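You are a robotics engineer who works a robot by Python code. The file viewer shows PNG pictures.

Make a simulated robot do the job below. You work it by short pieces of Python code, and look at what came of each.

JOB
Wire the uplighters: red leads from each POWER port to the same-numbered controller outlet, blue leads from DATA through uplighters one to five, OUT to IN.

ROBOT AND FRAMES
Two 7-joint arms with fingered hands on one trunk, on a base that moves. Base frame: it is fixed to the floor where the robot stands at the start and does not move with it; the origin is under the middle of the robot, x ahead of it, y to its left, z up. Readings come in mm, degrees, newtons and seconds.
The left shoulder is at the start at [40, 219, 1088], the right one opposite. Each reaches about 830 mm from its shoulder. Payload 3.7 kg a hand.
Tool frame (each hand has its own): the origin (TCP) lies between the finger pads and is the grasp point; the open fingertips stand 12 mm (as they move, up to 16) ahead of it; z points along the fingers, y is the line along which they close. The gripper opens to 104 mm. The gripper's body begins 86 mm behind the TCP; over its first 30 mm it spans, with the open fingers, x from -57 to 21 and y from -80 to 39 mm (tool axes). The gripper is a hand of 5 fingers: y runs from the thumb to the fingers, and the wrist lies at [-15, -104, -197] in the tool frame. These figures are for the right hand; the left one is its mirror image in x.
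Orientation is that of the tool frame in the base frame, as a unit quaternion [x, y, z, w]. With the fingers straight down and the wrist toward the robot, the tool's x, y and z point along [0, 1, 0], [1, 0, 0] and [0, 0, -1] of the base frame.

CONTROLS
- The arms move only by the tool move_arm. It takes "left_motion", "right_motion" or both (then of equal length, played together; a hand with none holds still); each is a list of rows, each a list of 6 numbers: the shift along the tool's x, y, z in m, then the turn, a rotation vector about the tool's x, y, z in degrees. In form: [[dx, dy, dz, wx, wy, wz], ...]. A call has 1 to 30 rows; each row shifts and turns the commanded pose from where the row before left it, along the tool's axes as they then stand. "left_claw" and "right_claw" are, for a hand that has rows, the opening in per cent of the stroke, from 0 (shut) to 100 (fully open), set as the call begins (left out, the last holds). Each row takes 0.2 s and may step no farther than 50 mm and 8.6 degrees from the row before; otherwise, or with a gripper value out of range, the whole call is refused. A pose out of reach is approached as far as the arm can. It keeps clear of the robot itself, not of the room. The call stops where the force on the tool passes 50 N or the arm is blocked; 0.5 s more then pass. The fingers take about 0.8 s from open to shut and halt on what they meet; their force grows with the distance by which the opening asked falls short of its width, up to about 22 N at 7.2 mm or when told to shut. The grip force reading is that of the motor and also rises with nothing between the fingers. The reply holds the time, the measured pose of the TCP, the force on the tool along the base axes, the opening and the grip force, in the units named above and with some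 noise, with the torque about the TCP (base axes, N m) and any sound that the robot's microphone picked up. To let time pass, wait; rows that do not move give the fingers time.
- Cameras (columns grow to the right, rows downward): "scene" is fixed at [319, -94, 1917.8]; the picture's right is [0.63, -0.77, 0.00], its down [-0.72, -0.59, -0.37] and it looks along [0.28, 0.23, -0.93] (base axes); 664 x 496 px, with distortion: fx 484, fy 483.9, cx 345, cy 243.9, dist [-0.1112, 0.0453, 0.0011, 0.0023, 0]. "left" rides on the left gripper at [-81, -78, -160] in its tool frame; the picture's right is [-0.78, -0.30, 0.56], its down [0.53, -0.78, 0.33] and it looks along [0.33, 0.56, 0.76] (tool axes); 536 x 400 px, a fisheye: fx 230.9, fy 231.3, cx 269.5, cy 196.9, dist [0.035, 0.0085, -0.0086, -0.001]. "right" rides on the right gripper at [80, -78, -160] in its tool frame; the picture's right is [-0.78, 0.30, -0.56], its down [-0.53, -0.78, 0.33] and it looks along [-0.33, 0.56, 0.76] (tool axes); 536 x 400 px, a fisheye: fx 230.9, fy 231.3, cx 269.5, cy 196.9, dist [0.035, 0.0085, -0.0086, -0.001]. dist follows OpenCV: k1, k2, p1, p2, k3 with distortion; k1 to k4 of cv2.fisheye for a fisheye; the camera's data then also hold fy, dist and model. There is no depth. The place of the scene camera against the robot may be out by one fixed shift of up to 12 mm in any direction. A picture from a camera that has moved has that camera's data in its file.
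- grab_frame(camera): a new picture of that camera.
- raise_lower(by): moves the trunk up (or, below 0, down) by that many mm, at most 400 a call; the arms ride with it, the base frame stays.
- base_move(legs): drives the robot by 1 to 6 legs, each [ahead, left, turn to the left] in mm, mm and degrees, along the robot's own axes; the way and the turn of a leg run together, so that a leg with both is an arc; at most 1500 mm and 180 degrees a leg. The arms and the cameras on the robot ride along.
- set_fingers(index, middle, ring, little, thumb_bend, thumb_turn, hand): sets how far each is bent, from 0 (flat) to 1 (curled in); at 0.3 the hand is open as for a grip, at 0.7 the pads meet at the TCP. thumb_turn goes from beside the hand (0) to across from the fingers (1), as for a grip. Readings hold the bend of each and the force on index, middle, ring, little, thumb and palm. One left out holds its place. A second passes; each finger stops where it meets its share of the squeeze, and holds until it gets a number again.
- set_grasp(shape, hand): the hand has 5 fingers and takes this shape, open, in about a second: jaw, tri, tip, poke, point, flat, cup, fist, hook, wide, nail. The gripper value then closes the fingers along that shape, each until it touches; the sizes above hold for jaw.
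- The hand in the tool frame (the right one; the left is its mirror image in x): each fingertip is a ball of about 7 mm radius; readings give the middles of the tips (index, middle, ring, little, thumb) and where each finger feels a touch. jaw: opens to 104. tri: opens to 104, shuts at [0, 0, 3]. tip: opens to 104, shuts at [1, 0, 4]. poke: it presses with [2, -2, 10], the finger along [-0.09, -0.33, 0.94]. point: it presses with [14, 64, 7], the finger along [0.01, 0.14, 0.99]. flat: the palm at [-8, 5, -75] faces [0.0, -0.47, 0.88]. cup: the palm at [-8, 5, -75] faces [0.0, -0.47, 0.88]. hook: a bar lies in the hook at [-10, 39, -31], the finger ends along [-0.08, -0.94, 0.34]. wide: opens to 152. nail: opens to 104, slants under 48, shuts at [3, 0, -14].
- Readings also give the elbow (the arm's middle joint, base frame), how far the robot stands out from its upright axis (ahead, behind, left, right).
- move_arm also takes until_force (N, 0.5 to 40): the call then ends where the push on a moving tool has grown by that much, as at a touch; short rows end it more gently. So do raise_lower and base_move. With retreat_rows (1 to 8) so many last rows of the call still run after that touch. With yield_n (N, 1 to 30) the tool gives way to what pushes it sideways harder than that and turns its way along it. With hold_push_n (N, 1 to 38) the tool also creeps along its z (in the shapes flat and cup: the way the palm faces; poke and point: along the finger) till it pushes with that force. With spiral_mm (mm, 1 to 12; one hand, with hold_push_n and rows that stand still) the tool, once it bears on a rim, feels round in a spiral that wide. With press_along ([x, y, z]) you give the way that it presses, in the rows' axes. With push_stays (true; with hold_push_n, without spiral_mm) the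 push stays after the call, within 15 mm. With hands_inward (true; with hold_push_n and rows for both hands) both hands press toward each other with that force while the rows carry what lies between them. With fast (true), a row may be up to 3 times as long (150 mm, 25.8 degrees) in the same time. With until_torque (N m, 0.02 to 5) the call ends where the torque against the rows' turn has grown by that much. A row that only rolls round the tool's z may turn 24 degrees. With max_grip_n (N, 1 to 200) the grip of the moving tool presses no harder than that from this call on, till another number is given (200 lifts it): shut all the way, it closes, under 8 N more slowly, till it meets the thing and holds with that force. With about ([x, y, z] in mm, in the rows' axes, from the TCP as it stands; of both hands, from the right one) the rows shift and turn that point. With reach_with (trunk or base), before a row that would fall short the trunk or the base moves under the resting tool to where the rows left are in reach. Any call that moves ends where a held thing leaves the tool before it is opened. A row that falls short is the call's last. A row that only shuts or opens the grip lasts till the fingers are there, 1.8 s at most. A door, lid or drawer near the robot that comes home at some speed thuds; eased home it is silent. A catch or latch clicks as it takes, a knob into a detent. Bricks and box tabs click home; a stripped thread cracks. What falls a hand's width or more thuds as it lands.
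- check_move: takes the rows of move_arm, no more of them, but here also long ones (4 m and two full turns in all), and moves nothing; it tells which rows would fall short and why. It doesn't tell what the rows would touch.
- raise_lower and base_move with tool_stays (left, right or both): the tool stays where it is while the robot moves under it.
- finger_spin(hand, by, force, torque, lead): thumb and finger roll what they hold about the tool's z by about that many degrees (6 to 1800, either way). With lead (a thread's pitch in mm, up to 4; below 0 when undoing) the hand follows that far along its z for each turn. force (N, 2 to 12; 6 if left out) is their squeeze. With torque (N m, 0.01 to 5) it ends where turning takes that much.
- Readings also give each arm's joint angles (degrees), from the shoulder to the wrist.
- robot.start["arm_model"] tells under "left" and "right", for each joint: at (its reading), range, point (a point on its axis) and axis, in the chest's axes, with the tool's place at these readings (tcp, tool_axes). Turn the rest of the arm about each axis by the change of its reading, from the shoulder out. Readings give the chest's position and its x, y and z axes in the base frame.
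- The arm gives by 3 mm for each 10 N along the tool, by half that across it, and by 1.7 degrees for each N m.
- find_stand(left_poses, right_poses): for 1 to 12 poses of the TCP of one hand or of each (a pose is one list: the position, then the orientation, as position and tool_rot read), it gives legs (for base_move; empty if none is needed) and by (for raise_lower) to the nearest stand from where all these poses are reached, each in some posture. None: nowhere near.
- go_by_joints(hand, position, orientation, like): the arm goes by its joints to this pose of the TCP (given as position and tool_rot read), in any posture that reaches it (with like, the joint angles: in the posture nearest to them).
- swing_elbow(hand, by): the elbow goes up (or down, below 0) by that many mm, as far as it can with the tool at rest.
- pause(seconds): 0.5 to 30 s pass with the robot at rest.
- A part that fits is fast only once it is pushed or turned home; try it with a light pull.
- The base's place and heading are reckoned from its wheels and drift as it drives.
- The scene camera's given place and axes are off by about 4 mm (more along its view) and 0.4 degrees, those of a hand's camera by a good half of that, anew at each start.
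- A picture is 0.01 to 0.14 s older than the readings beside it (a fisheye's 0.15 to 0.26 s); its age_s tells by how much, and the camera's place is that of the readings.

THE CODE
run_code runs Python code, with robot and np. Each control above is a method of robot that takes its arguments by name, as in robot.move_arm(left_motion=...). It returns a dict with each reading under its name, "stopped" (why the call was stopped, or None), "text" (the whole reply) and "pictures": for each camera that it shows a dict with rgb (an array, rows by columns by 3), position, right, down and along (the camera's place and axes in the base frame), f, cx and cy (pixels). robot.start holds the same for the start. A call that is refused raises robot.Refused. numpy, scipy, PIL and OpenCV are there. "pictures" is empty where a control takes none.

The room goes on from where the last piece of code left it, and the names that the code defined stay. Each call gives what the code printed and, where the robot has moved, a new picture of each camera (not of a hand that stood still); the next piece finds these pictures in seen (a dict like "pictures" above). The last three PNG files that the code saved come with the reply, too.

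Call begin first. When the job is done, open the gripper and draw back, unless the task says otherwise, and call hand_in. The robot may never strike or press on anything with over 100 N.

Request:
begin()

```text
The code runs in /workdir/runs/start0.
time: 0.0
left_position: [464.7, 373.6, 1160.3]
left_tool_rot: [0.708, 0.707, -0.001, 0.0]
left_contact_force: [1.0, -0.3, -0.6]
left_torque: [-0.02, 0.02, 0.0]
left_gripper_width: 103.4
left_grip_force: 0.1
left_shape: jaw
left_bend: [0.3, 0.3, 0.3, 0.3, 0.3, 0.97]
left_finger forces: [0.0, 0.1, 0.0, 0.0, 0.0, 0.0]
left_fingertips: [[-6.0, 57.7, 2.8], [10.9, 58.5, 3.4], [28.0, 59.9, 0.7], [43.4, 56.5, -19.4], [-0.4, -58.0, 2.3]]
left_joint angles: [97.0, 58.8, -42.8, 92.4, 74.8, -110.9, 24.5]
left_elbow: [213.6, 483.0, 1125.2]
right_position: [354.3, -67.5, 1123.4]
right_tool_rot: [0.707, 0.707, -0.001, 0.0]
right_contact_force: [-0.2, 0.2, -1.0]
right_torque: [0.0, -0.01, 0.02]
right_gripper_width: 103.5
right_grip_force: 0.1
right_shape: jaw
right_bend: [0.3, 0.3, 0.3, 0.3, 0.3, 0.97]
right_finger forces: [0.0, 0.0, 0.0, 0.0, 0.0, 0.0]
right_fingertips: [[5.5, 57.9, 2.8], [-11.2, 58.7, 4.4], [-27.8, 58.8, -0.5], [-43.3, 57.1, -19.4], [0.0, -58.7, 2.3]]
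right_joint angles: [115.4, 28.4, -64.6, 119.7, -89.2, 112.2, -90.8]
right_elbow: [297.6, -353.6, 1217.2]
trunk travel left (down, up): [-325.0, 146.0]
robot x, y, heading: [-0.2, -1.6, -0.1]
stands out: [542.0, 387.0, 559.0, 424.0]
chest position: [1.3, 1.0, 1086.7]
chest axes: [[1.0, 0.0, -0.0014], [0.0, 1.0, -0.0012], [0.0014, 0.0012, 1.0]]
at 0 s; pictures: scene, right, left
```

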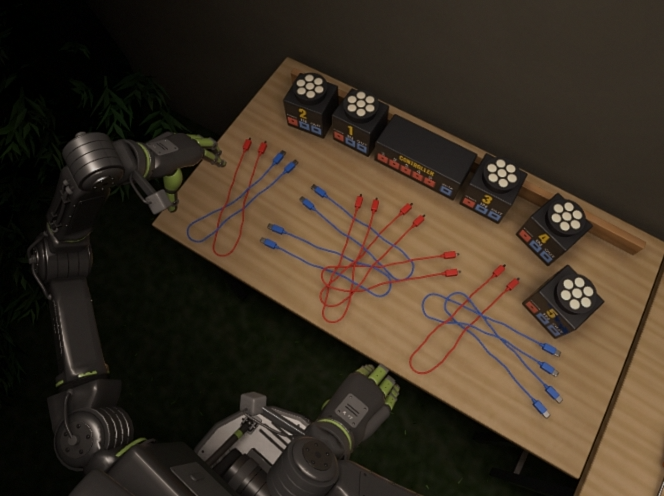

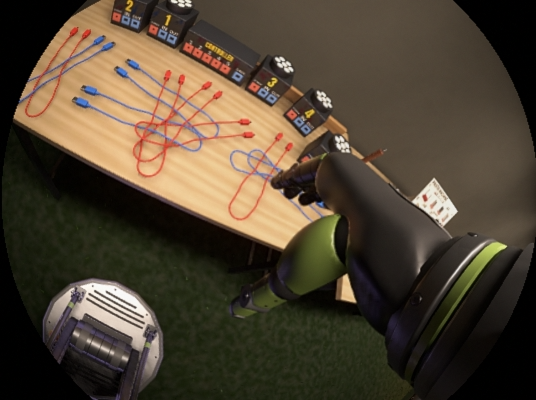

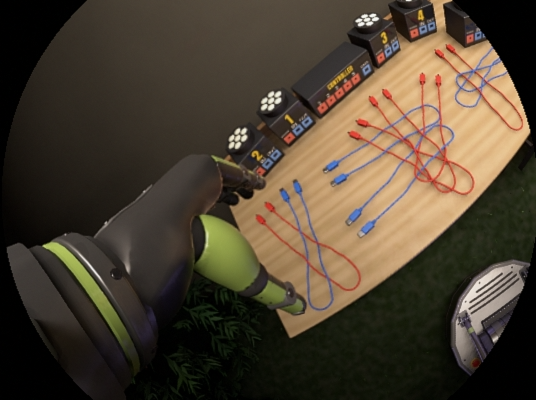

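```python
import cv2, json, os
from PIL import Image
print(os.getcwd())
s=robot.start
for k,v in s.items():
    if k not in('pictures','text'): print(k, v)
for c,p in s['pictures'].items():
    print(c,{k:(v if k!='rgb' else v.shape) for k,v in p.items()})
im=s['pictures']['scene']['rgb']
Image.fromarray(im[40:440,140:664]).resize((524*3,400*3),Image.LANCZOS).save('a.png')
```

```text
/workdir/runs/start0
stopped None
time 0.0
left_position [464.7, 373.6, 1160.3]
left_tool_rot [0.708, 0.707, -0.001, 0.0]
left_contact_force [1.0, -0.3, -0.6]
left_torque [-0.02, 0.02, 0.0]
left_gripper_width 103.4
left_grip_force 0.1
left_shape jaw
left_bend [0.3, 0.3, 0.3, 0.3, 0.3, 0.97]
left_finger forces [0.0, 0.1, 0.0, 0.0, 0.0, 0.0]
left_fingertips [[-6.0, 57.7, 2.8], [10.9, 58.5, 3.4], [28.0, 59.9, 0.7], [43.4, 56.5, -19.4], [-0.4, -58.0, 2.3]]
left_joint angles [97.0, 58.8, -42.8, 92.4, 74.8, -110.9, 24.5]
left_elbow [213.6, 483.0, 1125.2]
right_position [354.3, -67.5, 1123.4]
right_tool_rot [0.707, 0.707, -0.001, 0.0]
right_contact_force [-0.2, 0.2, -1.0]
right_torque [0.0, -0.01, 0.02]
right_gripper_width 103.5
right_grip_force 0.1
right_shape jaw
right_bend [0.3, 0.3, 0.3, 0.3, 0.3, 0.97]
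right_finger forces [0.0, 0.0, 0.0, 0.0, 0.0, 0.0]
right_fingertips [[5.5, 57.9, 2.8], [-11.2, 58.7, 4.4], [-27.8, 58.8, -0.5], [-43.3, 57.1, -19.4], [0.0, -58.7, 2.3]]
right_joint angles [115.4, 28.4, -64.6, 119.7, -89.2, 112.2, -90.8]
right_elbow [297.6, -353.6, 1217.2]
trunk travel left (down, up) [-325.0, 146.0]
robot x, y, heading [-0.2, -1.6, -0.1]
stands out [542.0, 387.0, 559.0, 424.0]
chest position [1.3, 1.0, 1086.7]
chest axes [[1.0, 0.0, -0.0014], [0.0, 1.0, -0.0012], [0.0014, 0.0012, 1.0]]
arm_model {'left': {'at': [97.03, 58.78, -42.75, 92.35, 74.83, -110.86, 24.47], 'range': [[-66.0, 170.0], [-23.0, 147.0], [-147.0, 147.0], [2.0, 144.0], [-164.0, 164.0], [-115.0, 115.0], [-172.0, 172.0]], 'point': [[38.5, 149.3, 0.8], [38.5, 217.8, 0.9], [87.4, 299.2, 7.1], [211.3, 482.0, 37.6], [265.4, 462.4, 114.2], [357.7, 385.3, 272.8], [390.9, 385.3, 229.0]], 'axis': [[0.0, -1.0, -0.0012], [-0.1237, -0.0012, 0.9923], [-0.5144, -0.8551, -0.0652], [0.7071, -0.3799, -0.5964], [-0.4636, 0.3877, -0.7967], [-0.3302, -0.91, -0.2507], [-0.6032, -0.0008, 0.7976]], 'slides': [False, False, False, False, False, False, False], 'tcp': [462.5, 370.5, 75.7], 'tool_axes': [[-0.0001, 1.0, 0.0009], [1.0, 0.0001, 0.0017], [0.0017, 0.0009, -1.0]]}, 'right': {'at': [115.39, 28.39, -64.55, 119.73, -89.24, 112.2, -90.8], 'range': [[-66.0, 170.0], [-23.0, 147.0], [-147.0, 147.0], [2.0, 144.0], [-164.0, 164.0], [-115.0, 115.0], [-172.0, 172.0]], 'point': [[38.5, -152.0, 0.5], [38.5, -220.5, 0.4], [114.0, -265.8, 36.3], [294.4, -355.6, 131.7], [289.8, -269.3, 173.0], [246.5, -85.0, 234.9], [279.6, -85.0, 191.0]], 'axis': [[0.0, -1.0, -0.0012], [0.4301, 0.0011, -0.9028], [0.7942, -0.4759, 0.3778], [-0.5728, -0.3789, 0.7269], [-0.2178, 0.9252, 0.3107], [-0.7978, 0.0146, -0.6028], [0.6029, 0.0015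, -0.7978]], 'slides': [False, False, False, False, False, False, False], 'tcp': [351.2, -69.7, 37.8], 'tool_axes': [[-0.0004, 1.0, 0.0015], [1.0, 0.0004, 0.0013], [0.0013, 0.0015, -1.0]]}}
scene {'position': array([ 319. ,  -94. , 1917.8]), 'right': array([ 0.6347, -0.7728,  0.    ]), 'down': array([-0.7187, -0.5903, -0.3674]), 'along': array([ 0.2839,  0.2332, -0.9301]), 'f': 484.0, 'cx': 345.0, 'cy': 243.9, 'fy': 483.9, 'dist': array([-0.1112,  0.0453,  0.0011,  0.0023,  0.    ]), 'model': 'radial', 'age_s': 0.045, 'rgb': (496, 664, 3)}
right {'position': array([ 277. ,   13.3, 1283.7]), 'right': array([ 0.2964, -0.7761,  0.5566]), 'down': array([-0.7768, -0.535 , -0.3323]), 'along': array([ 0.5556, -0.3339, -0.7615]), 'f': 230.9, 'cx': 269.5, 'cy': 196.9, 'fy': 231.3, 'dist': array([ 0.035 ,  0.0085, -0.0086, -0.001 ]), 'model': 'fisheye', 'age_s': 0.198, 'rgb': (400, 536, 3)}
left {'position': array([ 388.7,  292.4, 1320.1]), 'right': array([-0.2968, -0.7769, -0.5552]), 'down': array([-0.777 ,  0.5345, -0.3326]), 'along': array([ 0.5551,  0.3327, -0.7623]), 'f': 230.9, 'cx': 269.5, 'cy': 196.9, 'fy': 231.3, 'dist': array([ 0.035 ,  0.0085, -0.0086, -0.001 ]), 'model': 'fisheye', 'age_s': 0.194, 'rgb': (400, 536, 3)}
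at 0 s; pictures: a.png
```

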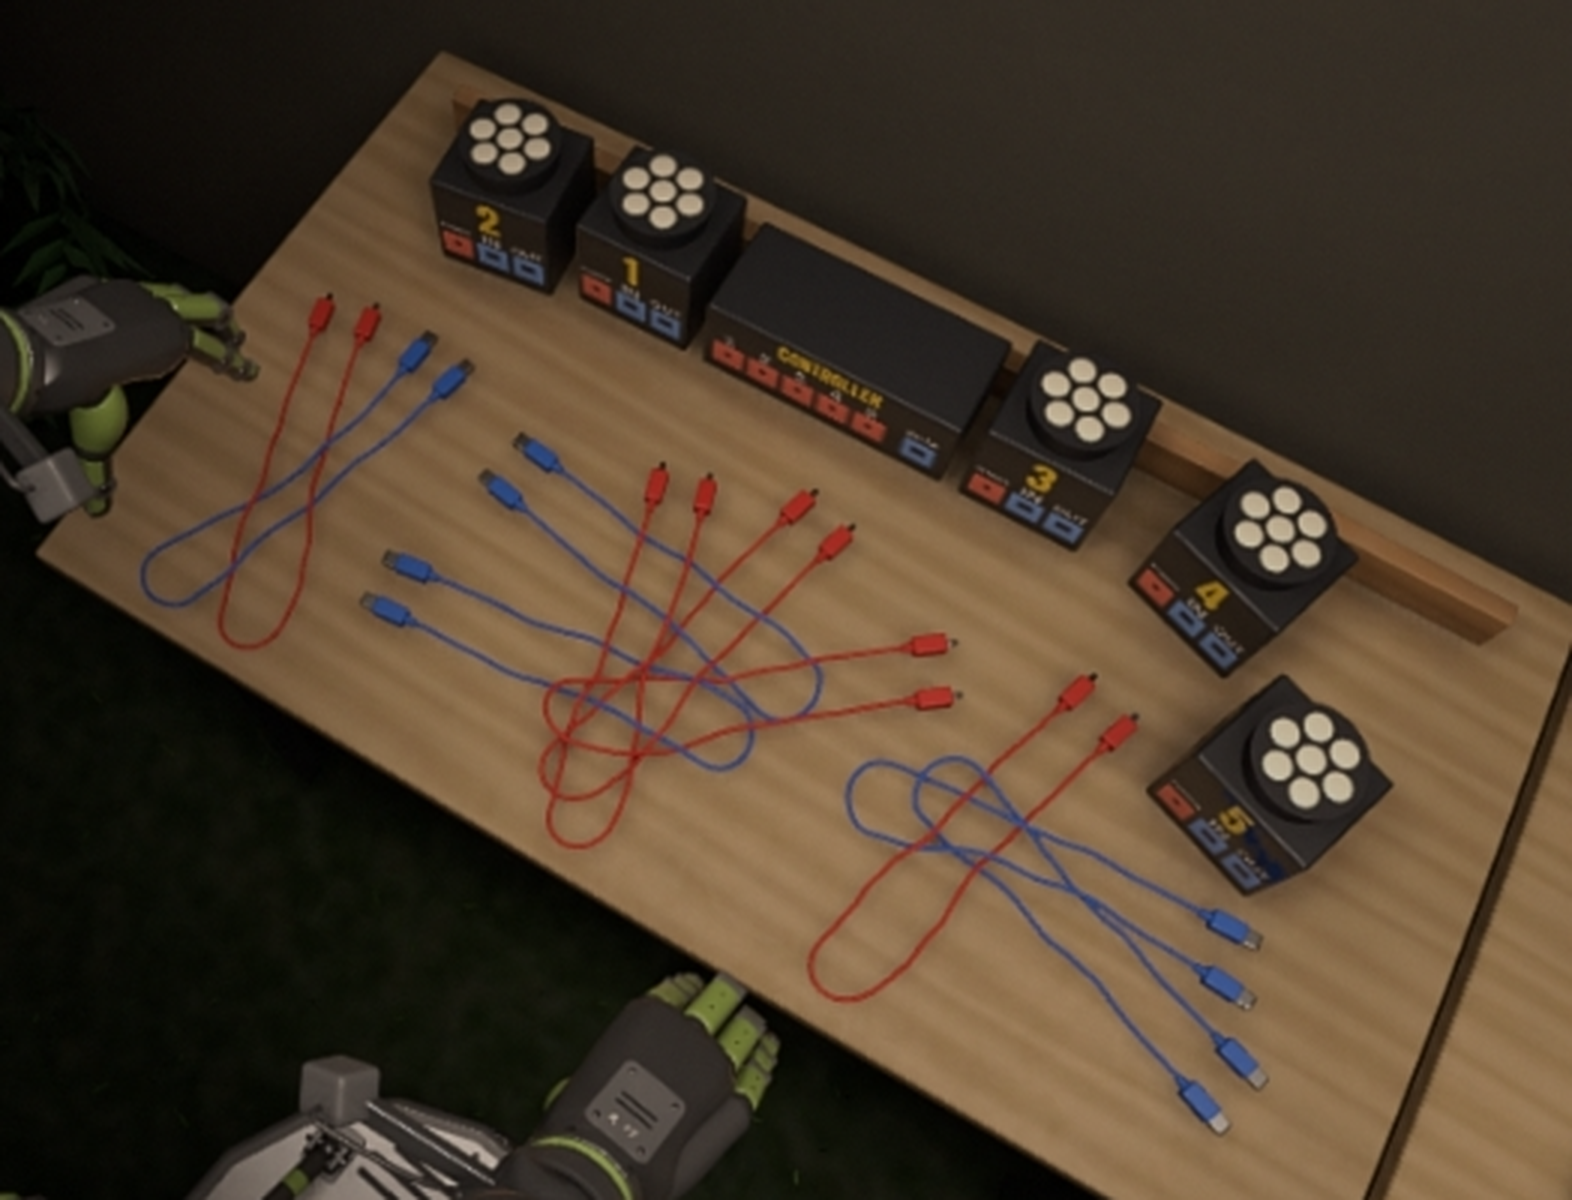

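```python
lib = r'''
import numpy as np, cv2, time
from PIL import Image, ImageDraw
from scipy.spatial.transform import Rotation as Rot
from scipy.optimize import least_squares
np.set_printoptions(precision=2,suppress=True,linewidth=160)
def camK(p): return np.array([[p['f'],0,p['cx']],[0,p['fy'],p['cy']],[0,0,1.]])
def camR(p):
    M=np.stack([p['right'],p['down'],p['along']],1).astype(float)
    u,s,vt=np.linalg.svd(M); return u@vt
def proj(p,X):
    X=np.asarray(X,float); sh=X.shape[:-1]; X=X.reshape(-1,3)
    Xc=(X-p['position'])@camR(p); d=p['dist']
    if p['model']=='fisheye':
        r=np.hypot(Xc[:,0],Xc[:,1]); th=np.arctan2(r,Xc[:,2])
        thd=th*(1+d[0]*th**2+d[1]*th**4+d[2]*th**6+d[3]*th**8)
        thd=np.where(th>1.6,10,thd)
        s=thd/np.maximum(r,1e-9); x=Xc[:,0]*s; y=Xc[:,1]*s
    else:
        a=Xc[:,0]/Xc[:,2]; b=Xc[:,1]/Xc[:,2]; r2=a*a+b*b
        k=1+d[0]*r2+d[1]*r2**2+d[4]*r2**3
        x=a*k+2*d[2]*a*b+d[3]*(r2+2*a*a); y=b*k+d[2]*(r2+2*b*b)+2*d[3]*a*b
    return np.stack([p['f']*x+p['cx'],p['fy']*y+p['cy']],1).reshape(sh+(2,))
def ray(p,uv):
    uv=np.asarray(uv,float); sh=uv.shape[:-1]; uv=uv.reshape(-1,2); d=p['dist']
    x=(uv[:,0]-p['cx'])/p['f']; y=(uv[:,1]-p['cy'])/p['fy']
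    if p['model']=='fisheye':
        thd=np.hypot(x,y); th=thd.copy()
        for i in range(10):
            f=th*(1+d[0]*th**2+d[1]*th**4+d[2]*th**6+d[3]*th**8)-thd
            th-=f/(1+3*d[0]*th**2+5*d[1]*th**4+7*d[2]*th**6+9*d[3]*th**8)
        s=np.sin(th)/np.maximum(thd,1e-9); v=np.stack([x*s,y*s,np.cos(th)],1)
    else:
        a,b=x.copy(),y.copy()
        for i in range(20):
            r2=a*a+b*b; k=1+d[0]*r2+d[1]*r2**2+d[4]*r2**3
            a,b=(x-2*d[2]*a*b-d[3]*(r2+2*a*a))/k,(y-d[2]*(r2+2*b*b)-2*d[3]*a*b)/k
        v=np.stack([a,b,np.ones_like(a)],1); v/=np.linalg.norm(v,axis=1)[:,None]
    return (v@camR(p).T).reshape(sh+(3,))
def onz(p,uv,z):
    v=ray(p,uv); t=(z-p['position'][2])/v[...,2]; return p['position']+v*t[...,None]
def onplane(p,uv,P,n):
    v=ray(p,uv); n=np.asarray(n,float); t=((np.asarray(P,float)-p['position'])@n)/(v@n); return p['position']+v*t[...,None]
def tri(obs):
    A=np.zeros((3,3)); b=np.zeros(3)
    for p,uv in obs:
        v=ray(p,uv); M=np.eye(3)-np.outer(v,v); A+=M; b+=M@p['position']
    X=np.linalg.solve(A,b)
    return X,[np.round(proj(p,X)-uv,1) for p,uv in obs]
def warp(p,O,u,v,ur,vr,s,interp=cv2.INTER_CUBIC):
    # picture of plane O+a*u+b*v; columns along u, rows along v; s px/mm
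    a=ur[0]+(np.arange(int((ur[1]-ur[0])*s))+.5)/s; b=vr[0]+(np.arange(int((vr[1]-vr[0])*s))+.5)/s
    X=np.asarray(O,float)+a[None,:,None]*np.asarray(u,float)+b[:,None,None]*np.asarray(v,float)
    uv=proj(p,X).astype(np.float32)
    return cv2.remap(p['rgb'],uv[...,0],uv[...,1],interp)
def gam(im,g=0.7): return (255*(im/255.)**g).astype(np.uint8)
def top(p,z,xr,yr,s,grid=50,g=0.8):
    im=gam(warp(p,[0,0,z],[0,-1,0],[-1,0,0],(-yr[1],-yr[0]),(-xr[1],-xr[0]),s),g)
    I=Image.fromarray(im); D=ImageDraw.Draw(I,'RGBA')
    if grid:
        for x in np.arange(np.ceil(xr[0]/grid)*grid,xr[1],grid):
            r=(xr[1]-x)*s; D.line([(0,r),(I.width,r)],fill=(255,255,255,50)); D.text((2,r),'%d'%x,fill=(255,255,0))
        for y in np.arange(np.ceil(yr[0]/grid)*grid,yr[1],grid):
            c=(yr[1]-y)*s; D.line([(c,0),(c,I.height)],fill=(255,255,255,50)); D.text((c+2,2),'%d'%y,fill=(255,255,0))
    return I
def crop(p,box,s,g=0.8,grid=10):
    im=p['rgb'] if isinstance(p,dict) else p
    x0,y0,x1,y1=box
    I=Image.fromarray(gam(im[y0:y1,x0:x1],g)).resize(((x1-x0)*s,(y1-y0)*s),Image.BICUBIC); D=ImageDraw.Draw(I,'RGBA')
    if grid:
        for x in range(-(-x0//grid)*grid,x1,grid):
            c=(x-x0+.5)*s; D.line([(c,0),(c,8)],fill=(255,255,0,255)); D.text((c+2,8),'%d'%x,fill=(255,255,0))
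        for y in range(-(-y0//grid)*grid,y1,grid):
            r=(y-y0+.5)*s; D.line([(0,r),(8,r)],fill=(255,255,0,255)); D.text((9,r-4),'%d'%y,fill=(255,255,0))
    return I
def hcat(L):
    L=[Image.fromarray(i) if isinstance(i,np.ndarray) else i for i in L]
    I=Image.new('RGB',(sum(i.width+4 for i in L),max(i.height for i in L))); x=0
    for i in L: I.paste(i,(x,0)); x+=i.width+4
    return I
def vcat(L):
    L=[Image.fromarray(i) if isinstance(i,np.ndarray) else i for i in L]
    I=Image.new('RGB',(max(i.width for i in L),sum(i.height+4 for i in L))); x=0
    for i in L: I.paste(i,(0,x)); x+=i.height+4
    return I
'''
open('lib.py','w').write(lib); exec(lib)
P0=robot.start['pictures']
crop(P0['right'],(60,0,380,230),4,grid=20).save('a.png')
crop(P0['left'],(210,0,536,250),4,grid=20).save('b.png')
```

```text
at 0 s; pictures: a.png, b.png
```

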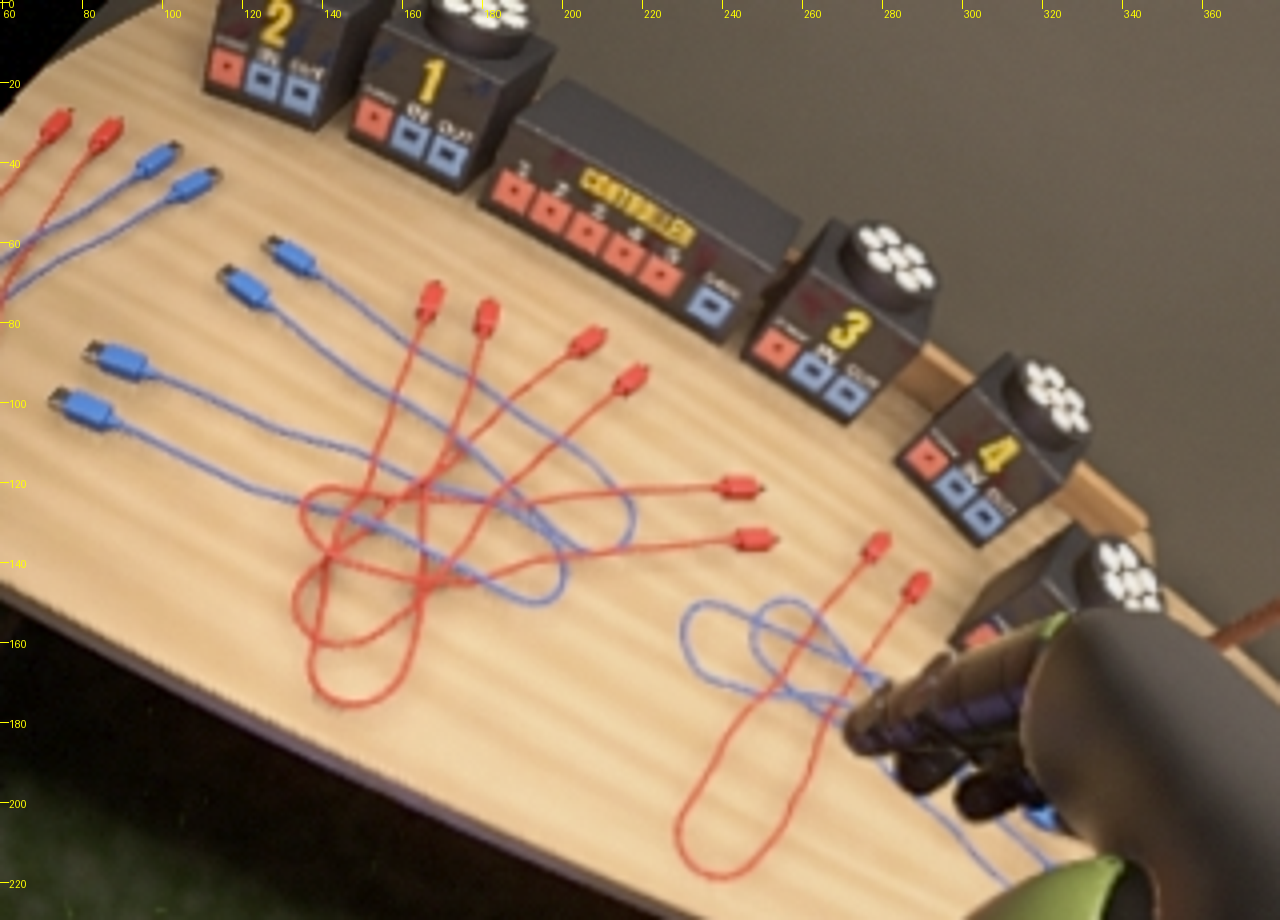

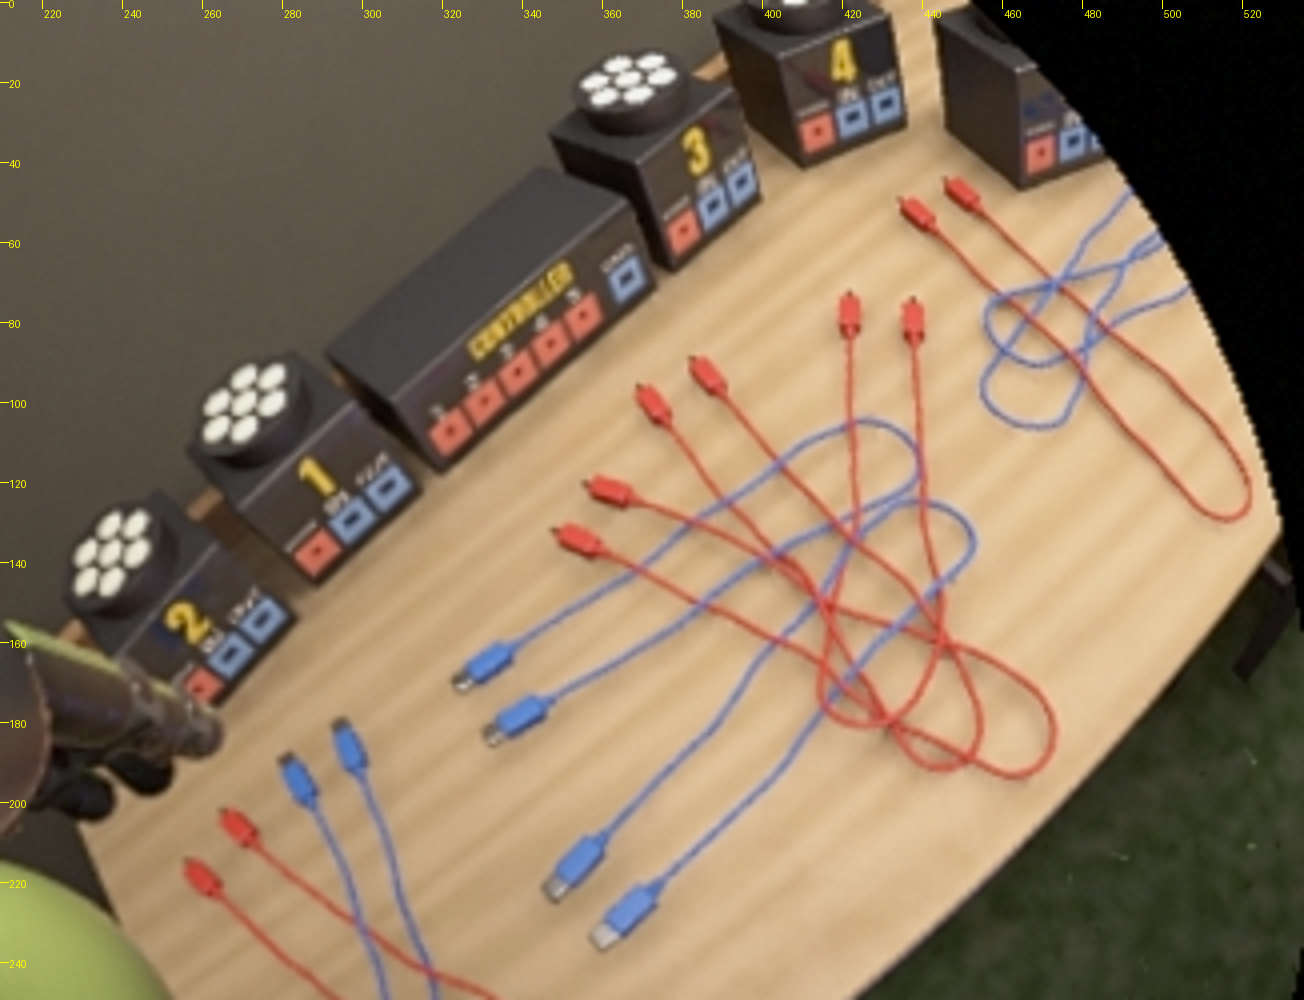

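```python
def S(u,v): return (140+u/3-.5+0.0,40+v/3-.5)
def R_(u,v): return (60+u/4-.5,v/4-.5)
def L_(u,v): return (210+u/4-.5,v/4-.5)
pts={'red a':(S(656,486),R_(431,301),L_(579,540)),
'red b':(S(705,496),R_(487,317),L_(610,491)),
'red e':(S(930,644),R_(740,487),L_(850,316)),
'blue a':(S(538,453),R_(293,256),L_(487,665)),
'blue d':(S(390,610),R_(87,409),L_(630,910)),
'c1':(S(728,355),R_(513,191),L_(449,434)),
'c5':(S(868,428),R_(660,274),L_(583,316)),
'cD':(S(917,452),R_(709,306),L_(627,279)),
'1P':(S(596,288),R_(373,118),L_(317,553)),
'3P':(S(987,487),R_(777,348),L_(681,231)),
'4P':(S(1154,585),R_(928,458),L_(817,131)),
'4O':(S(1220,648),R_(984,518),L_(886,103)),
}
for k,(a,b,c) in pts.items():
    print(k,*tri([(P0['scene'],a),(P0['right'],b),(P0['left'],c)]), tri([(P0['right'],b),(P0['left'],c)])[0])
```

```text
red a [757.75 225.87 827.54] [array([-0.7,  1.1]), array([ 1.5, -0.3]), array([-1. ,  0.7])] [749.9  224.73 834.05]
red b [776.43 188.66 827.41] [array([-0.8,  1.1]), array([ 1.6, -0.3]), array([-1. ,  0.7])] [767.89 188.12 834.32]
red e [788.79 -32.08 823.49] [array([-0.9,  1.3]), array([ 1.3, -0. ]), array([-1.3,  0.2])] [778.83 -28.85 831.36]
blue a [717.95 321.2  829.04] [array([-0.5,  1.3]), array([ 1.3, -0.3]), array([-1.2,  0.5])] [710.45 318.31 835.64]
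blue d [533.12 321.49 831.42] [array([-0.9,  1.1]), array([ 2. , -0.9]), array([-0.7,  0.9])] [529.87 320.25 834.89]
c1 [885.24 250.58 850.04] [array([-0.8,  0.9]), array([1.3, 0.1]), array([-1. ,  0.5])] [873.07 248.95 858.33]
c5 [902.67 117.1  852.57] [array([-0.9,  0.7]), array([1.4, 0.2]), array([-0.9,  0.5])] [890.36 118.3  860.75]
cD [910.21  71.57 851.31] [array([-0.7,  1.2]), array([ 1.5, -0.1]), array([-1.1,  0.7])] [897.21  73.11 859.47]
1P [864.42 378.82 852.19] [array([-0.5,  1.4]), array([ 1.4, -0.1]), array([-1.3,  0.6])] [850.36 373.27 862.02]
3P [922.49   8.66 849.65] [array([-0.6,  0.9]), array([ 1.2, -0.1]), array([-0.8,  0.6])] [912.04  10.89 856.14]
4P [ 934.18 -146.91  851.24] [array([-0.5,  1.6]), array([ 1.2, -0.4]), array([-1. ,  0.7])] [ 922.84 -142.85  857.57]
4O [ 922.98 -216.98  848.92] [array([-0.6,  1.6]), array([ 1.3, -0.3]), array([-1.1,  0.7])] [ 910.64 -210.97  856.16]
at 0 s; pictures: none, as the robot has not moved
```

```python
ims=[robot.grab_frame(camera='scene') for i in range(6)]
print(ims[0].keys()); print(ims[0]['text'])
ps=dict(P0['scene']); ps['rgb']=np.mean([i['pictures']['scene']['rgb'] for i in ims],0).astype(np.uint8)
top(ps,826,(350,1100),(-600,700),1.3).save('a.png')
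```

```text
dict_keys(['stopped', 'text', 'taken', 'pictures'])
taken
at 0 s; pictures: a.png
```

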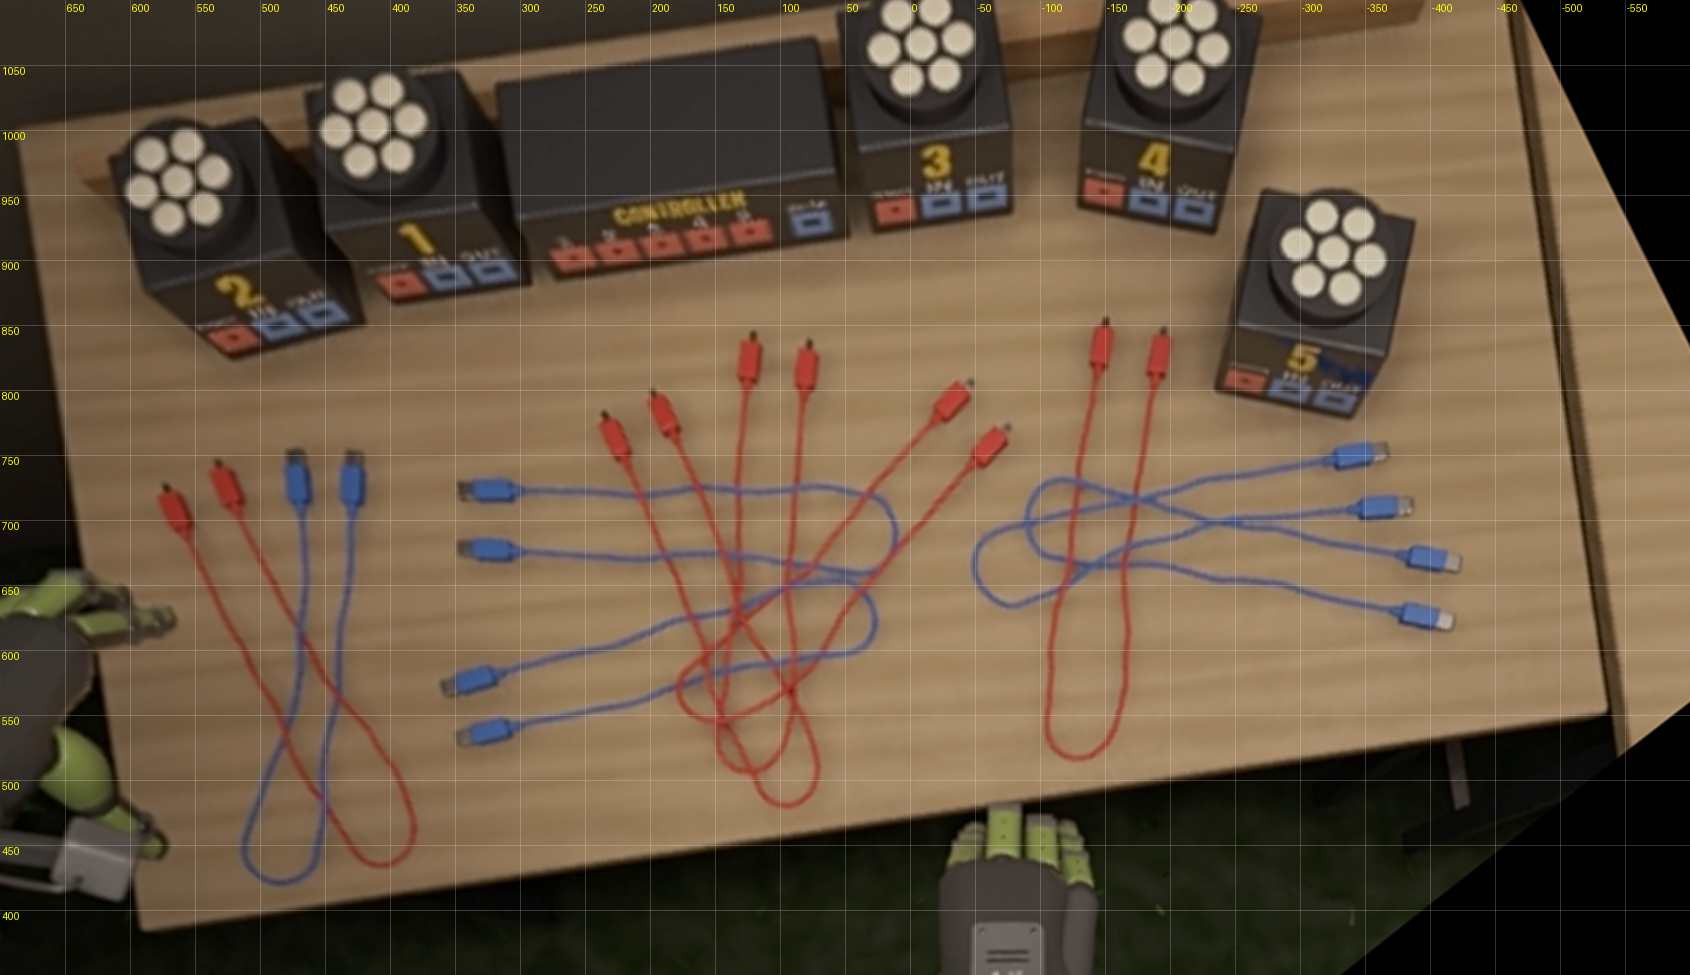

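```python
lib2 = r'''
ST=dict(robot.start)
AM=robot.start['arm_model']
LOG=[]
def upd(r):
    for k,v in r.items():
        if k not in('pictures',): ST[k]=v
    LOG.append({k:v for k,v in r.items() if k not in('pictures','text')})
    return r
def pose(h,r=None):
    r=r or ST
    return np.array(r[h+'_position'],float),Rot.from_quat(r[h+'_tool_rot']).as_matrix()
def Rz(a): return Rot.from_euler('z',a,degrees=True).as_matrix()
def Ry(a): return Rot.from_euler('y',a,degrees=True).as_matrix()
def Rx(a): return Rot.from_euler('x',a,degrees=True).as_matrix()
RD=np.array([[0,1,0],[1,0,0],[0,0,-1.]]).T
def rv(R): return np.degrees(Rot.from_matrix(R).as_rotvec())
def Rv(v): return Rot.from_rotvec(np.radians(v)).as_matrix()
def quat(R): return Rot.from_matrix(R).as_quat().tolist()
def mkrows(p0,R0,way,step=40,ang=7.5,n=None):
    rows=[]
    for p1,R1 in way:
        p1=np.asarray(p1,float); w=rv(R0.T@R1)
        k=n or int(max(1,np.ceil(np.linalg.norm(p1-p0)/step),np.ceil(np.linalg.norm(w)/ang)))
        for i in range(k):
            Ri=R0@Rv(w*i/k)
            rows.append(list(Ri.T@(p1-p0)/k/1000)+list(w/k))
        p0,R0=p1,R1
    return [[float(x) for x in r] for r in rows]
def fk(h,q,full=False):
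    m=AM[h]; R=np.eye(3); t=np.zeros(3); pts=[]; axs=[]
    for i in range(7):
        a=np.array(m['axis'][i]); a=a/np.linalg.norm(a); p=np.array(m['point'][i])
        pts.append(R@p+t); axs.append(R@a)
        Ri=Rv(a*(q[i]-m['at'][i])); t=R@(p-Ri@p)+t; R=R@Ri
    P=R@np.array(m['tcp'])+t; T=R@np.array(m['tool_axes']).T
    return (P,T,np.array(pts),np.array(axs)) if full else (P,T)
def chest(): return np.array(ST['chest position'],float),np.array(ST['chest axes'],float).T
def ik(h,p,R,q0=None,ch=None,wq=0.02,qpref=None):
    c,C=ch or chest(); pc=C.T@(np.asarray(p,float)-c); Rc=C.T@R
    rg=np.array(AM[h]['range']); q0=np.array(ST[h+'_joint angles'] if q0 is None else q0,float); q0=np.clip(q0,rg[:,0]+2.1,rg[:,1]-2.1)
    qp=q0 if qpref is None else np.array(qpref,float)
    def f(q):
        P,T=fk(h,q); return np.r_[P-pc,3*rv(T@Rc.T),wq*(q-qp)]
    def J(q):
        P,T,pts,axs=fk(h,q,True)
        return np.vstack([np.radians(1)*np.cross(axs,P-pts).T,3*axs.T,wq*np.eye(7)])
    s=least_squares(f,q0,J,bounds=(rg[:,0]+2,rg[:,1]-2),max_nfev=60)
    q=s.x; P,T,pts,axs=fk(h,q,True)
    return q,np.linalg.norm(s.fun[:6]),np.minimum(q-rg[:,0],rg[:,1]-q).min(),pts@C.T+c
def brief(r,h=None):
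    for hh in ([h] if h else ['left','right']):
        if hh+'_position' in r:
            print(hh,'p',r[hh+'_position'],'F',r[hh+'_contact_force'],'w',r[hh+'_gripper_width'],'ff',r.get(hh+'_finger forces'),'q',np.round(r[hh+'_joint angles']).astype(int).tolist())
    if r.get('stopped'): print('STOPPED:',r['stopped'])
def go(h,way,step=40,ang=7.5,claw=None,quiet=False,**kw):
    p0,R0=pose(h); rows=mkrows(p0,R0,way,step,ang)
    for i in range(0,len(rows),30):
        a={h+'_motion':rows[i:i+30]}
        if claw is not None: a[h+'_claw']=claw
        r=upd(robot.move_arm(**a,**kw))
        if r['stopped']: break
    p,R=pose(h); e=np.linalg.norm(p-way[-1][0]); ea=np.linalg.norm(rv(R.T@way[-1][1]))
    if not quiet or r['stopped'] or e>3 or ea>2: brief(r,h); print('  err %.1f mm %.1f deg'%(e,ea))
    return r
def grab(c,n=1):
    L=[robot.grab_frame(camera=c)['pictures'][c] for i in range(n)]
    p=dict(L[-1]); p['rgb']=np.mean([l['rgb'] for l in L],0).round().astype(np.uint8)
    for k in('position','right','down','along'): p[k]=np.mean([l[k] for l in L],0)
    return p
'''
open('lib2.py','w').write(lib2); exec(lib2)
def Rgrip(h,head,tilt,opt):
    # opt B: index side toward the plug's tip
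    sgn={'right':-1,'left':1}[h]*(1 if opt=='B' else -1)
    return Rz(head)@Ry(-tilt)@Rz(90*sgn)@RD
rng=np.random.default_rng(0)
def bestik(h,p,R,ch,n=8):
    rg=np.array(AM[h]['range']); out=[]
    for i in range(n):
        q0=rg.mean(1)+(rg[:,1]-rg[:,0])*rng.uniform(-.35,.35,7)
        q,e,m,pts=ik(h,p,R,q0,ch,qpref=rg.mean(1),wq=0.01)
        if e<2: out.append((round(m),np.round(q).astype(int).tolist(),np.round(pts[3]).tolist()))
    return sorted(out,reverse=True)[:1]
ch=(np.array([0,0,1200.]),np.eye(3))
for opt in 'AB':
  for tilt in (10,35):
    for x,y in [(450,0),(450,-200),(450,-400),(600,0),(600,-200),(600,-400)]:
        print(opt,tilt,x,y,bestik('right',[x,y,850],Rgrip('right',0,tilt,opt),ch,5))
```

```text
A 10 450 0 [(33, [41, 22, -52, 96, -118, 70, 139], [246.0, -324.0, 983.0])]
A 10 450 -200 [(42, [31, 45, -34, 98, 81, -73, -65], [171.0, -437.0, 1010.0])]
A 10 450 -400 [(48, [75, 70, -99, 75, -47, 60, 73], [161.0, -511.0, 1164.0])]
A 10 600 0 [(34, [78, 11, -100, 47, -57, 47, 107], [347.0, -259.0, 1133.0])]
A 10 600 -200 [(48, [72, 32, -85, 50, -62, 61, 91], [304.0, -374.0, 1116.0])]
A 10 600 -400 []
A 35 450 0 [(33, [41, 32, -68, 111, 34, -50, -29], [229.0, -371.0, 995.0])]
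A 35 450 -200 [(31, [41, 65, -67, 113, 72, -29, -61], [143.0, -500.0, 1092.0])]
A 35 450 -400 [(53, [27, 80, -52, 91, -47, 40, 53], [83.0, -529.0, 1141.0])]
A 35 600 0 [(42, [52, 19, -62, 75, -121, 44, 121], [285.0, -306.0, 1019.0])]
A 35 600 -200 [(64, [46, 41, -51, 77, 86, -47, -88], [228.0, -416.0, 1036.0])]
A 35 600 -400 [(48, [57, 52, -64, 50, -55, 57, 52], [219.0, -460.0, 1094.0])]
B 10 450 0 []
B 10 450 -200 [(2, [70, 31, -94, 102, 50, -113, 165], [303.0, -366.0, 1101.0])]
B 10 450 -400 [(18, [18, -4, 17, 105, 139, 97, -118], [157.0, -206.0, 906.0])]
B 10 600 0 []
B 10 600 -200 [(11, [44, -12, -5, 59, -44, -100, 96], [267.0, -152.0, 991.0])]
B 10 600 -400 [(35, [80, 37, -105, 63, -125, 80, -50], [298.0, -397.0, 1151.0])]
B 35 450 0 [(2, [74, -6, -111, 85, 50, -113, -162], [338.0, -170.0, 1108.0])]
B 35 450 -200 [(7, [77, 30, -115, 113, 37, -108, -165], [314.0, -361.0, 1127.0])]
B 35 450 -400 [(9, [-1, 9, 9, 116, 155, 81, -88], [56.0, -271.0, 887.0])]
B 35 600 0 [(3, [47, -20, -43, 45, -30, -97, 142], [261.0, -97.0, 1010.0])]
B 35 600 -200 [(27, [81, 20, -115, 79, -137, 88, -4], [337.0, -313.0, 1144.0])]
B 35 600 -400 [(36, [26, 19, -9, 83, -19, -79, 107], [189.0, -322.0, 939.0])]
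at 0 s; pictures: none, as the robot has not moved
```

```python
Z=[[0,0,0,0,0,0]]
for sh in ['tri','nail','tip']:
    r=upd(robot.set_grasp(shape=sh,hand='right'))
    print(sh,r['right_gripper_width'],r['right_bend'],r['right_fingertips'])
    for c in (35,25,15):
        r=upd(robot.move_arm(right_motion=Z*3,right_claw=c))
        print(c,r['right_gripper_width'],r['right_bend'],r['right_fingertips'])
print(r['text'])
```

```text
tri 102.1 [0.31, 0.3, 0.92, 0.92, 0.3, 0.97] [[9.5, 58.2, 2.7], [-9.0, 59.0, 4.1], [-25.3, -8.0, -50.3], [-37.4, -9.4, -56.4], [0.0, -58.7, 2.3]]
35 37.2 [0.56, 0.56, 0.95, 0.96, 0.56, 1.0] [[9.6, 25.4, 3.4], [-9.4, 25.7, 3.9], [-24.7, -7.0, -54.9], [-35.7, -7.9, -62.5], [-0.1, -26.2, 2.9]]
25 24.3 [0.6, 0.6, 0.95, 0.96, 0.61, 1.0] [[9.6, 19.6, 3.4], [-9.4, 20.5, 4.1], [-24.7, -7.0, -54.9], [-35.7, -7.9, -62.5], [-0.1, -21.5, 2.9]]
15 13.7 [0.63, 0.64, 0.95, 0.96, 0.65, 1.0] [[8.9, 14.9, 3.7], [-9.0, 14.7, 4.0], [-24.7, -7.0, -54.9], [-37.7, -8.0, -62.1], [0.5, -14.5, 3.3]]
nail 97.7 [0.3, 0.9, 0.95, 0.96, 0.35, 0.98] [[0.8, 58.6, 3.6], [-9.0, -5.7, -43.4], [-24.7, -7.0, -54.9], [-37.7, -8.0, -62.1], [0.3, -58.2, 2.4]]
35 36.1 [0.67, 0.93, 0.95, 0.96, 0.47, 1.0] [[2.3, 24.1, -13.6], [-9.1, -2.9, -47.2], [-25.1, -6.8, -55.6], [-36.0, -8.3, -62.0], [0.9, -25.2, -14.6]]
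25 26.4 [0.71, 0.93, 0.95, 0.96, 0.5, 1.0] [[2.1, 20.6, -14.0], [-9.1, -3.8, -47.3], [-25.2, -6.9, -55.1], [-37.4, -7.5, -61.9], [1.4, -21.5, -14.7]]
15 15.5 [0.73, 0.93, 0.95, 0.96, 0.5, 1.0] [[2.3, 14.8, -14.2], [-9.1, -3.8, -47.3], [-25.2, -6.9, -55.1], [-36.8, -8.3, -60.1], [1.8, -16.2, -14.7]]
tip 91.6 [0.32, 0.93, 0.95, 0.96, 0.34, 0.97] [[0.2, 56.3, 2.5], [-9.1, -3.8, -47.3], [-25.2, -6.9, -55.1], [-36.8, -8.3, -60.1], [0.7, -57.7, 2.4]]
35 34.4 [0.55, 0.93, 0.95, 0.96, 0.57, 1.0] [[-0.1, 25.3, 4.3], [-9.1, -3.8, -47.3], [-25.6, -6.9, -55.7], [-37.5, -7.8, -61.9], [0.2, -26.4, 2.6]]
25 22.7 [0.59, 0.93, 0.95, 0.96, 0.61, 1.0] [[-0.1, 20.2, 5.3], [-7.9, -4.0, -46.5], [-25.6, -7.4, -55.2], [-36.4, -8.0, -62.3], [-0.5, -21.5, 2.7]]
15 14.6 [0.64, 0.93, 0.95, 0.96, 0.65, 1.0] [[0.8, 14.0, 3.2], [-8.7, -3.7, -46.7], [-25.1, -6.9, -55.8], [-37.4, -7.6, -61.8], [-0.2, -15.0, 2.6]]
time: 17.8
left_position: [464.4, 373.5, 1159.9]
left_tool_rot: [0.708, 0.707, -0.001, 0.0]
left_contact_force: [0.3, -0.2, 0.0]
left_mean force: [-0.03, 0.08, 0.03]
left_torque: [0.0, 0.01, 0.03]
left_gripper_width: 103.4
left_grip_force: 0.1
left_shape: jaw
left_bend: [0.3, 0.3, 0.3, 0.3, 0.3, 0.97]
left_finger forces: [0.2, 0.1, 0.0, 0.1, 0.0, 0.0]
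left_fingertips: [[-6.0, 57.7, 2.8], [10.9, 58.5, 3.4], [28.0, 59.9, 0.7], [43.4, 56.5, -19.4], [-0.4, -58.0, 2.3]]
left_joint angles: [97.0, 58.8, -42.7, 92.4, 74.9, -110.9, 24.5]
left_elbow: [214.4, 484.8, 1125.3]
right_position: [352.1, -69.1, 1124.1]
right_tool_rot: [0.707, 0.707, -0.001, 0.0]
right_contact_force: [-0.2, 0.5, -0.1]
right_mean force: [-0.05, -0.05, 0.18]
right_torque: [0.01, -0.04, 0.01]
right_gripper_width: 14.6
right_grip_force: 0.0
right_shape: tip
right_bend: [0.64, 0.93, 0.95, 0.96, 0.65, 1.0]
right_finger forces: [0.0, 0.1, 0.0, 0.0, 0.0, 0.0]
right_fingertips: [[0.8, 14.0, 3.2], [-8.7, -3.7, -46.7], [-25.1, -6.9, -55.8], [-37.4, -7.6, -61.8], [-0.2, -15.0, 2.6]]
right_joint angles: [115.6, 28.5, -64.4, 119.8, -88.9, 112.4, -90.8]
right_elbow: [297.4, -356.3, 1220.4]
right joints allow a turn about the tool's z of: [280.0, -80.0]
trunk travel left (down, up): [-325.0, 146.0]
robot x, y, heading: [-0.2, -1.6, -0.1]
stands out: [542.0, 387.0, 559.0, 424.0]
chest position: [1.2, 1.0, 1086.7]
chest axes: [[1.0, 0.0, -0.0014], [0.0, 1.0, -0.0012], [0.0014, 0.0012, 1.0]]
at 18 s; pictures: scene, right
```

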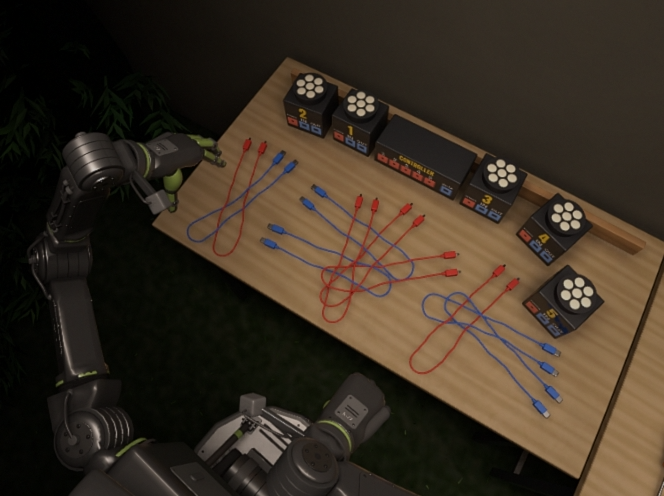

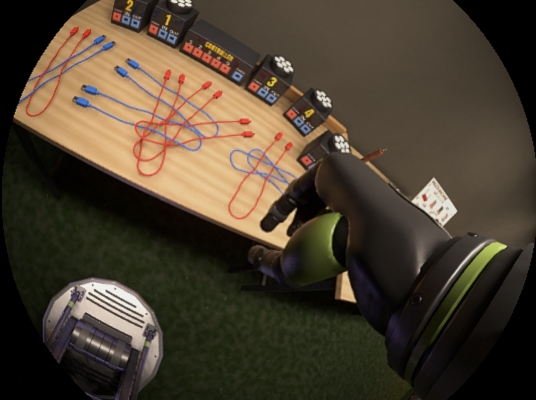

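```python
HE={}
for h in('left','right'):
    p,R=pose(h,robot.start); c=P0[h]
    HE[h]=(R.T@(c['position']-p),R.T@camR(c)); print(h,HE[h])
upd(robot.set_grasp(shape='tri',hand='right'))
upd(robot.move_arm(right_motion=Z*3,right_claw=16))
r=go('right',[([420,-80,1100],Rz(-10)@RD)])
r=go('left',[([440,150,1100],Rz(-45)@RD)])
pl=grab('left',3); print(proj(pl,pose('right')[0]))
```

```text
left (array([ -81.53,  -76.11, -159.58]), array([[-0.78,  0.53,  0.33],
       [-0.29, -0.78,  0.56],
       [ 0.56,  0.33,  0.76]]))
right (array([  80.57,  -77.53, -160.3 ]), array([[-0.78, -0.53, -0.33],
       [ 0.3 , -0.78,  0.56],
       [-0.56,  0.33,  0.76]]))
right p [421.3, -78.7, 1100.0] F [-0.4, -0.2, -0.6] w 16.4 ff [0.0, 0.0, 0.0, 0.0, 0.0, 0.0] q [120, 30, -81, 112, -94, 103, -91]
  err 1.8 mm 0.4 deg
left p [441.1, 148.1, 1100.3] F [-0.5, -0.7, -0.8] w 103.6 ff [0.0, 0.0, 0.0, 0.0, 0.0, 0.0] q [93, 45, -50, 106, 93, -95, 18]
  err 2.2 mm 0.2 deg
[354.46  44.47]
at 24 s; pictures: scene, right, left
```

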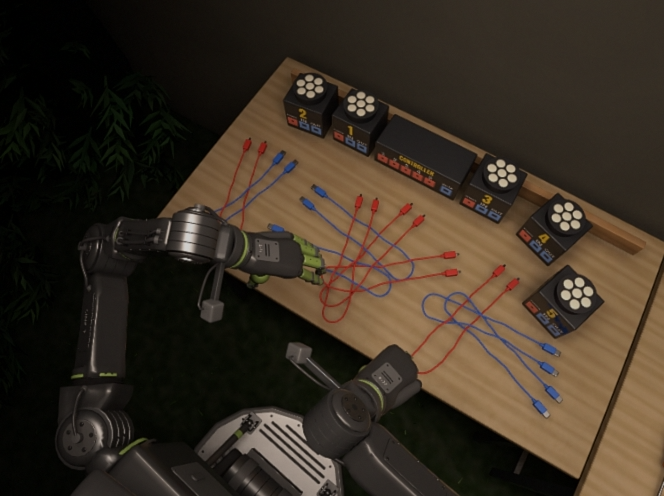

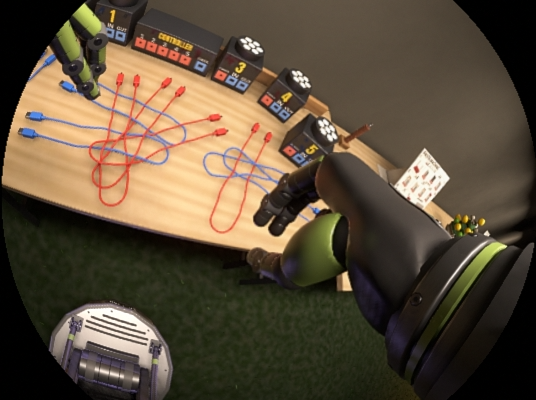

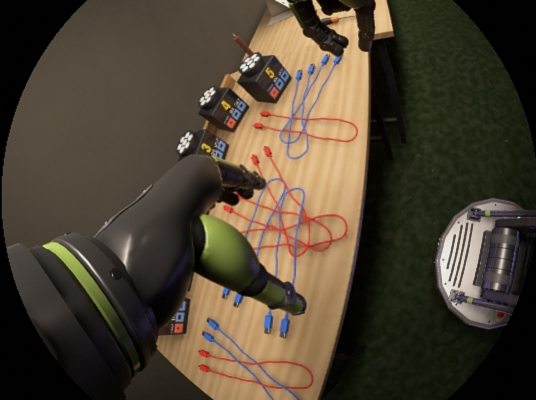

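```python
L=[robot.grab_frame(camera='left')['pictures']['left'] for i in range(10)]
print(np.std([l['position'] for l in L],0), np.degrees(np.std([l['along'] for l in L],0)))
L=[robot.pause(seconds=0.5) for i in range(6)]
print(np.std([l['left_position'] for l in L],0),np.std([l['left_joint angles'] for l in L],0), [l['left_tool_rot'] for l in L])
def virt(p,T,fov=40,size=700,up=(0,0,1),g=0.7,hw=None):
    d=np.asarray(T,float)-p['position']; D=np.linalg.norm(d); d/=D
    u=np.cross(d,up); u/=np.linalg.norm(u); v=np.cross(d,u)
    w=hw or D*np.tan(np.radians(fov/2))
    return Image.fromarray(gam(warp(p,T,u,v,(-w,w),(-w,w),size/2/w+1e-9),g))
r=go('right',[([440,-100,1130],Rz(0)@RD)])
r=go('left',[([480,90,1090],Rx(-45)@Rz(-20)@RD)])
pl=grab('left',4); print(pl['position'],proj(pl,pose('right')[0]))
p,R=pose('right')
virt(pl,p-R[:,2]*40,hw=110,size=900,g=0.5).save('a.png')
```

```text
[0. 0. 0.] [0. 0. 0.]
[0.   0.05 0.  ] [0.   0.04 0.   0.   0.   0.   0.  ] [[0.924, 0.382, 0.0, -0.002], [0.924, 0.382, 0.0, -0.002], [0.924, 0.383, 0.0, -0.002], [0.924, 0.382, 0.0, -0.001], [0.924, 0.382, 0.0, -0.001], [0.924, 0.382, 0.0, -0.001]]
right p [441.3, -100.2, 1130.9] F [0.4, 0.2, -0.1] w 16.4 ff [0.1, 0.1, 0.0, 0.0, 0.0, 0.0] q [120, 35, -78, 107, -93, 99, -109]
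  err 1.6 mm 0.5 deg
left p [480.4, 88.9, 1091.6] F [-0.4, -0.2, 0.6] w 103.6 ff [0.0, 0.1, 0.1, 0.0, 0.0, 0.0] q [71, 52, -42, 114, 84, -59, 54]
  err 2.0 mm 0.1 deg
[ 379.5  167.5 1239.4] [429.   170.32]
at 30 s; pictures: scene, right, left, a.png
```

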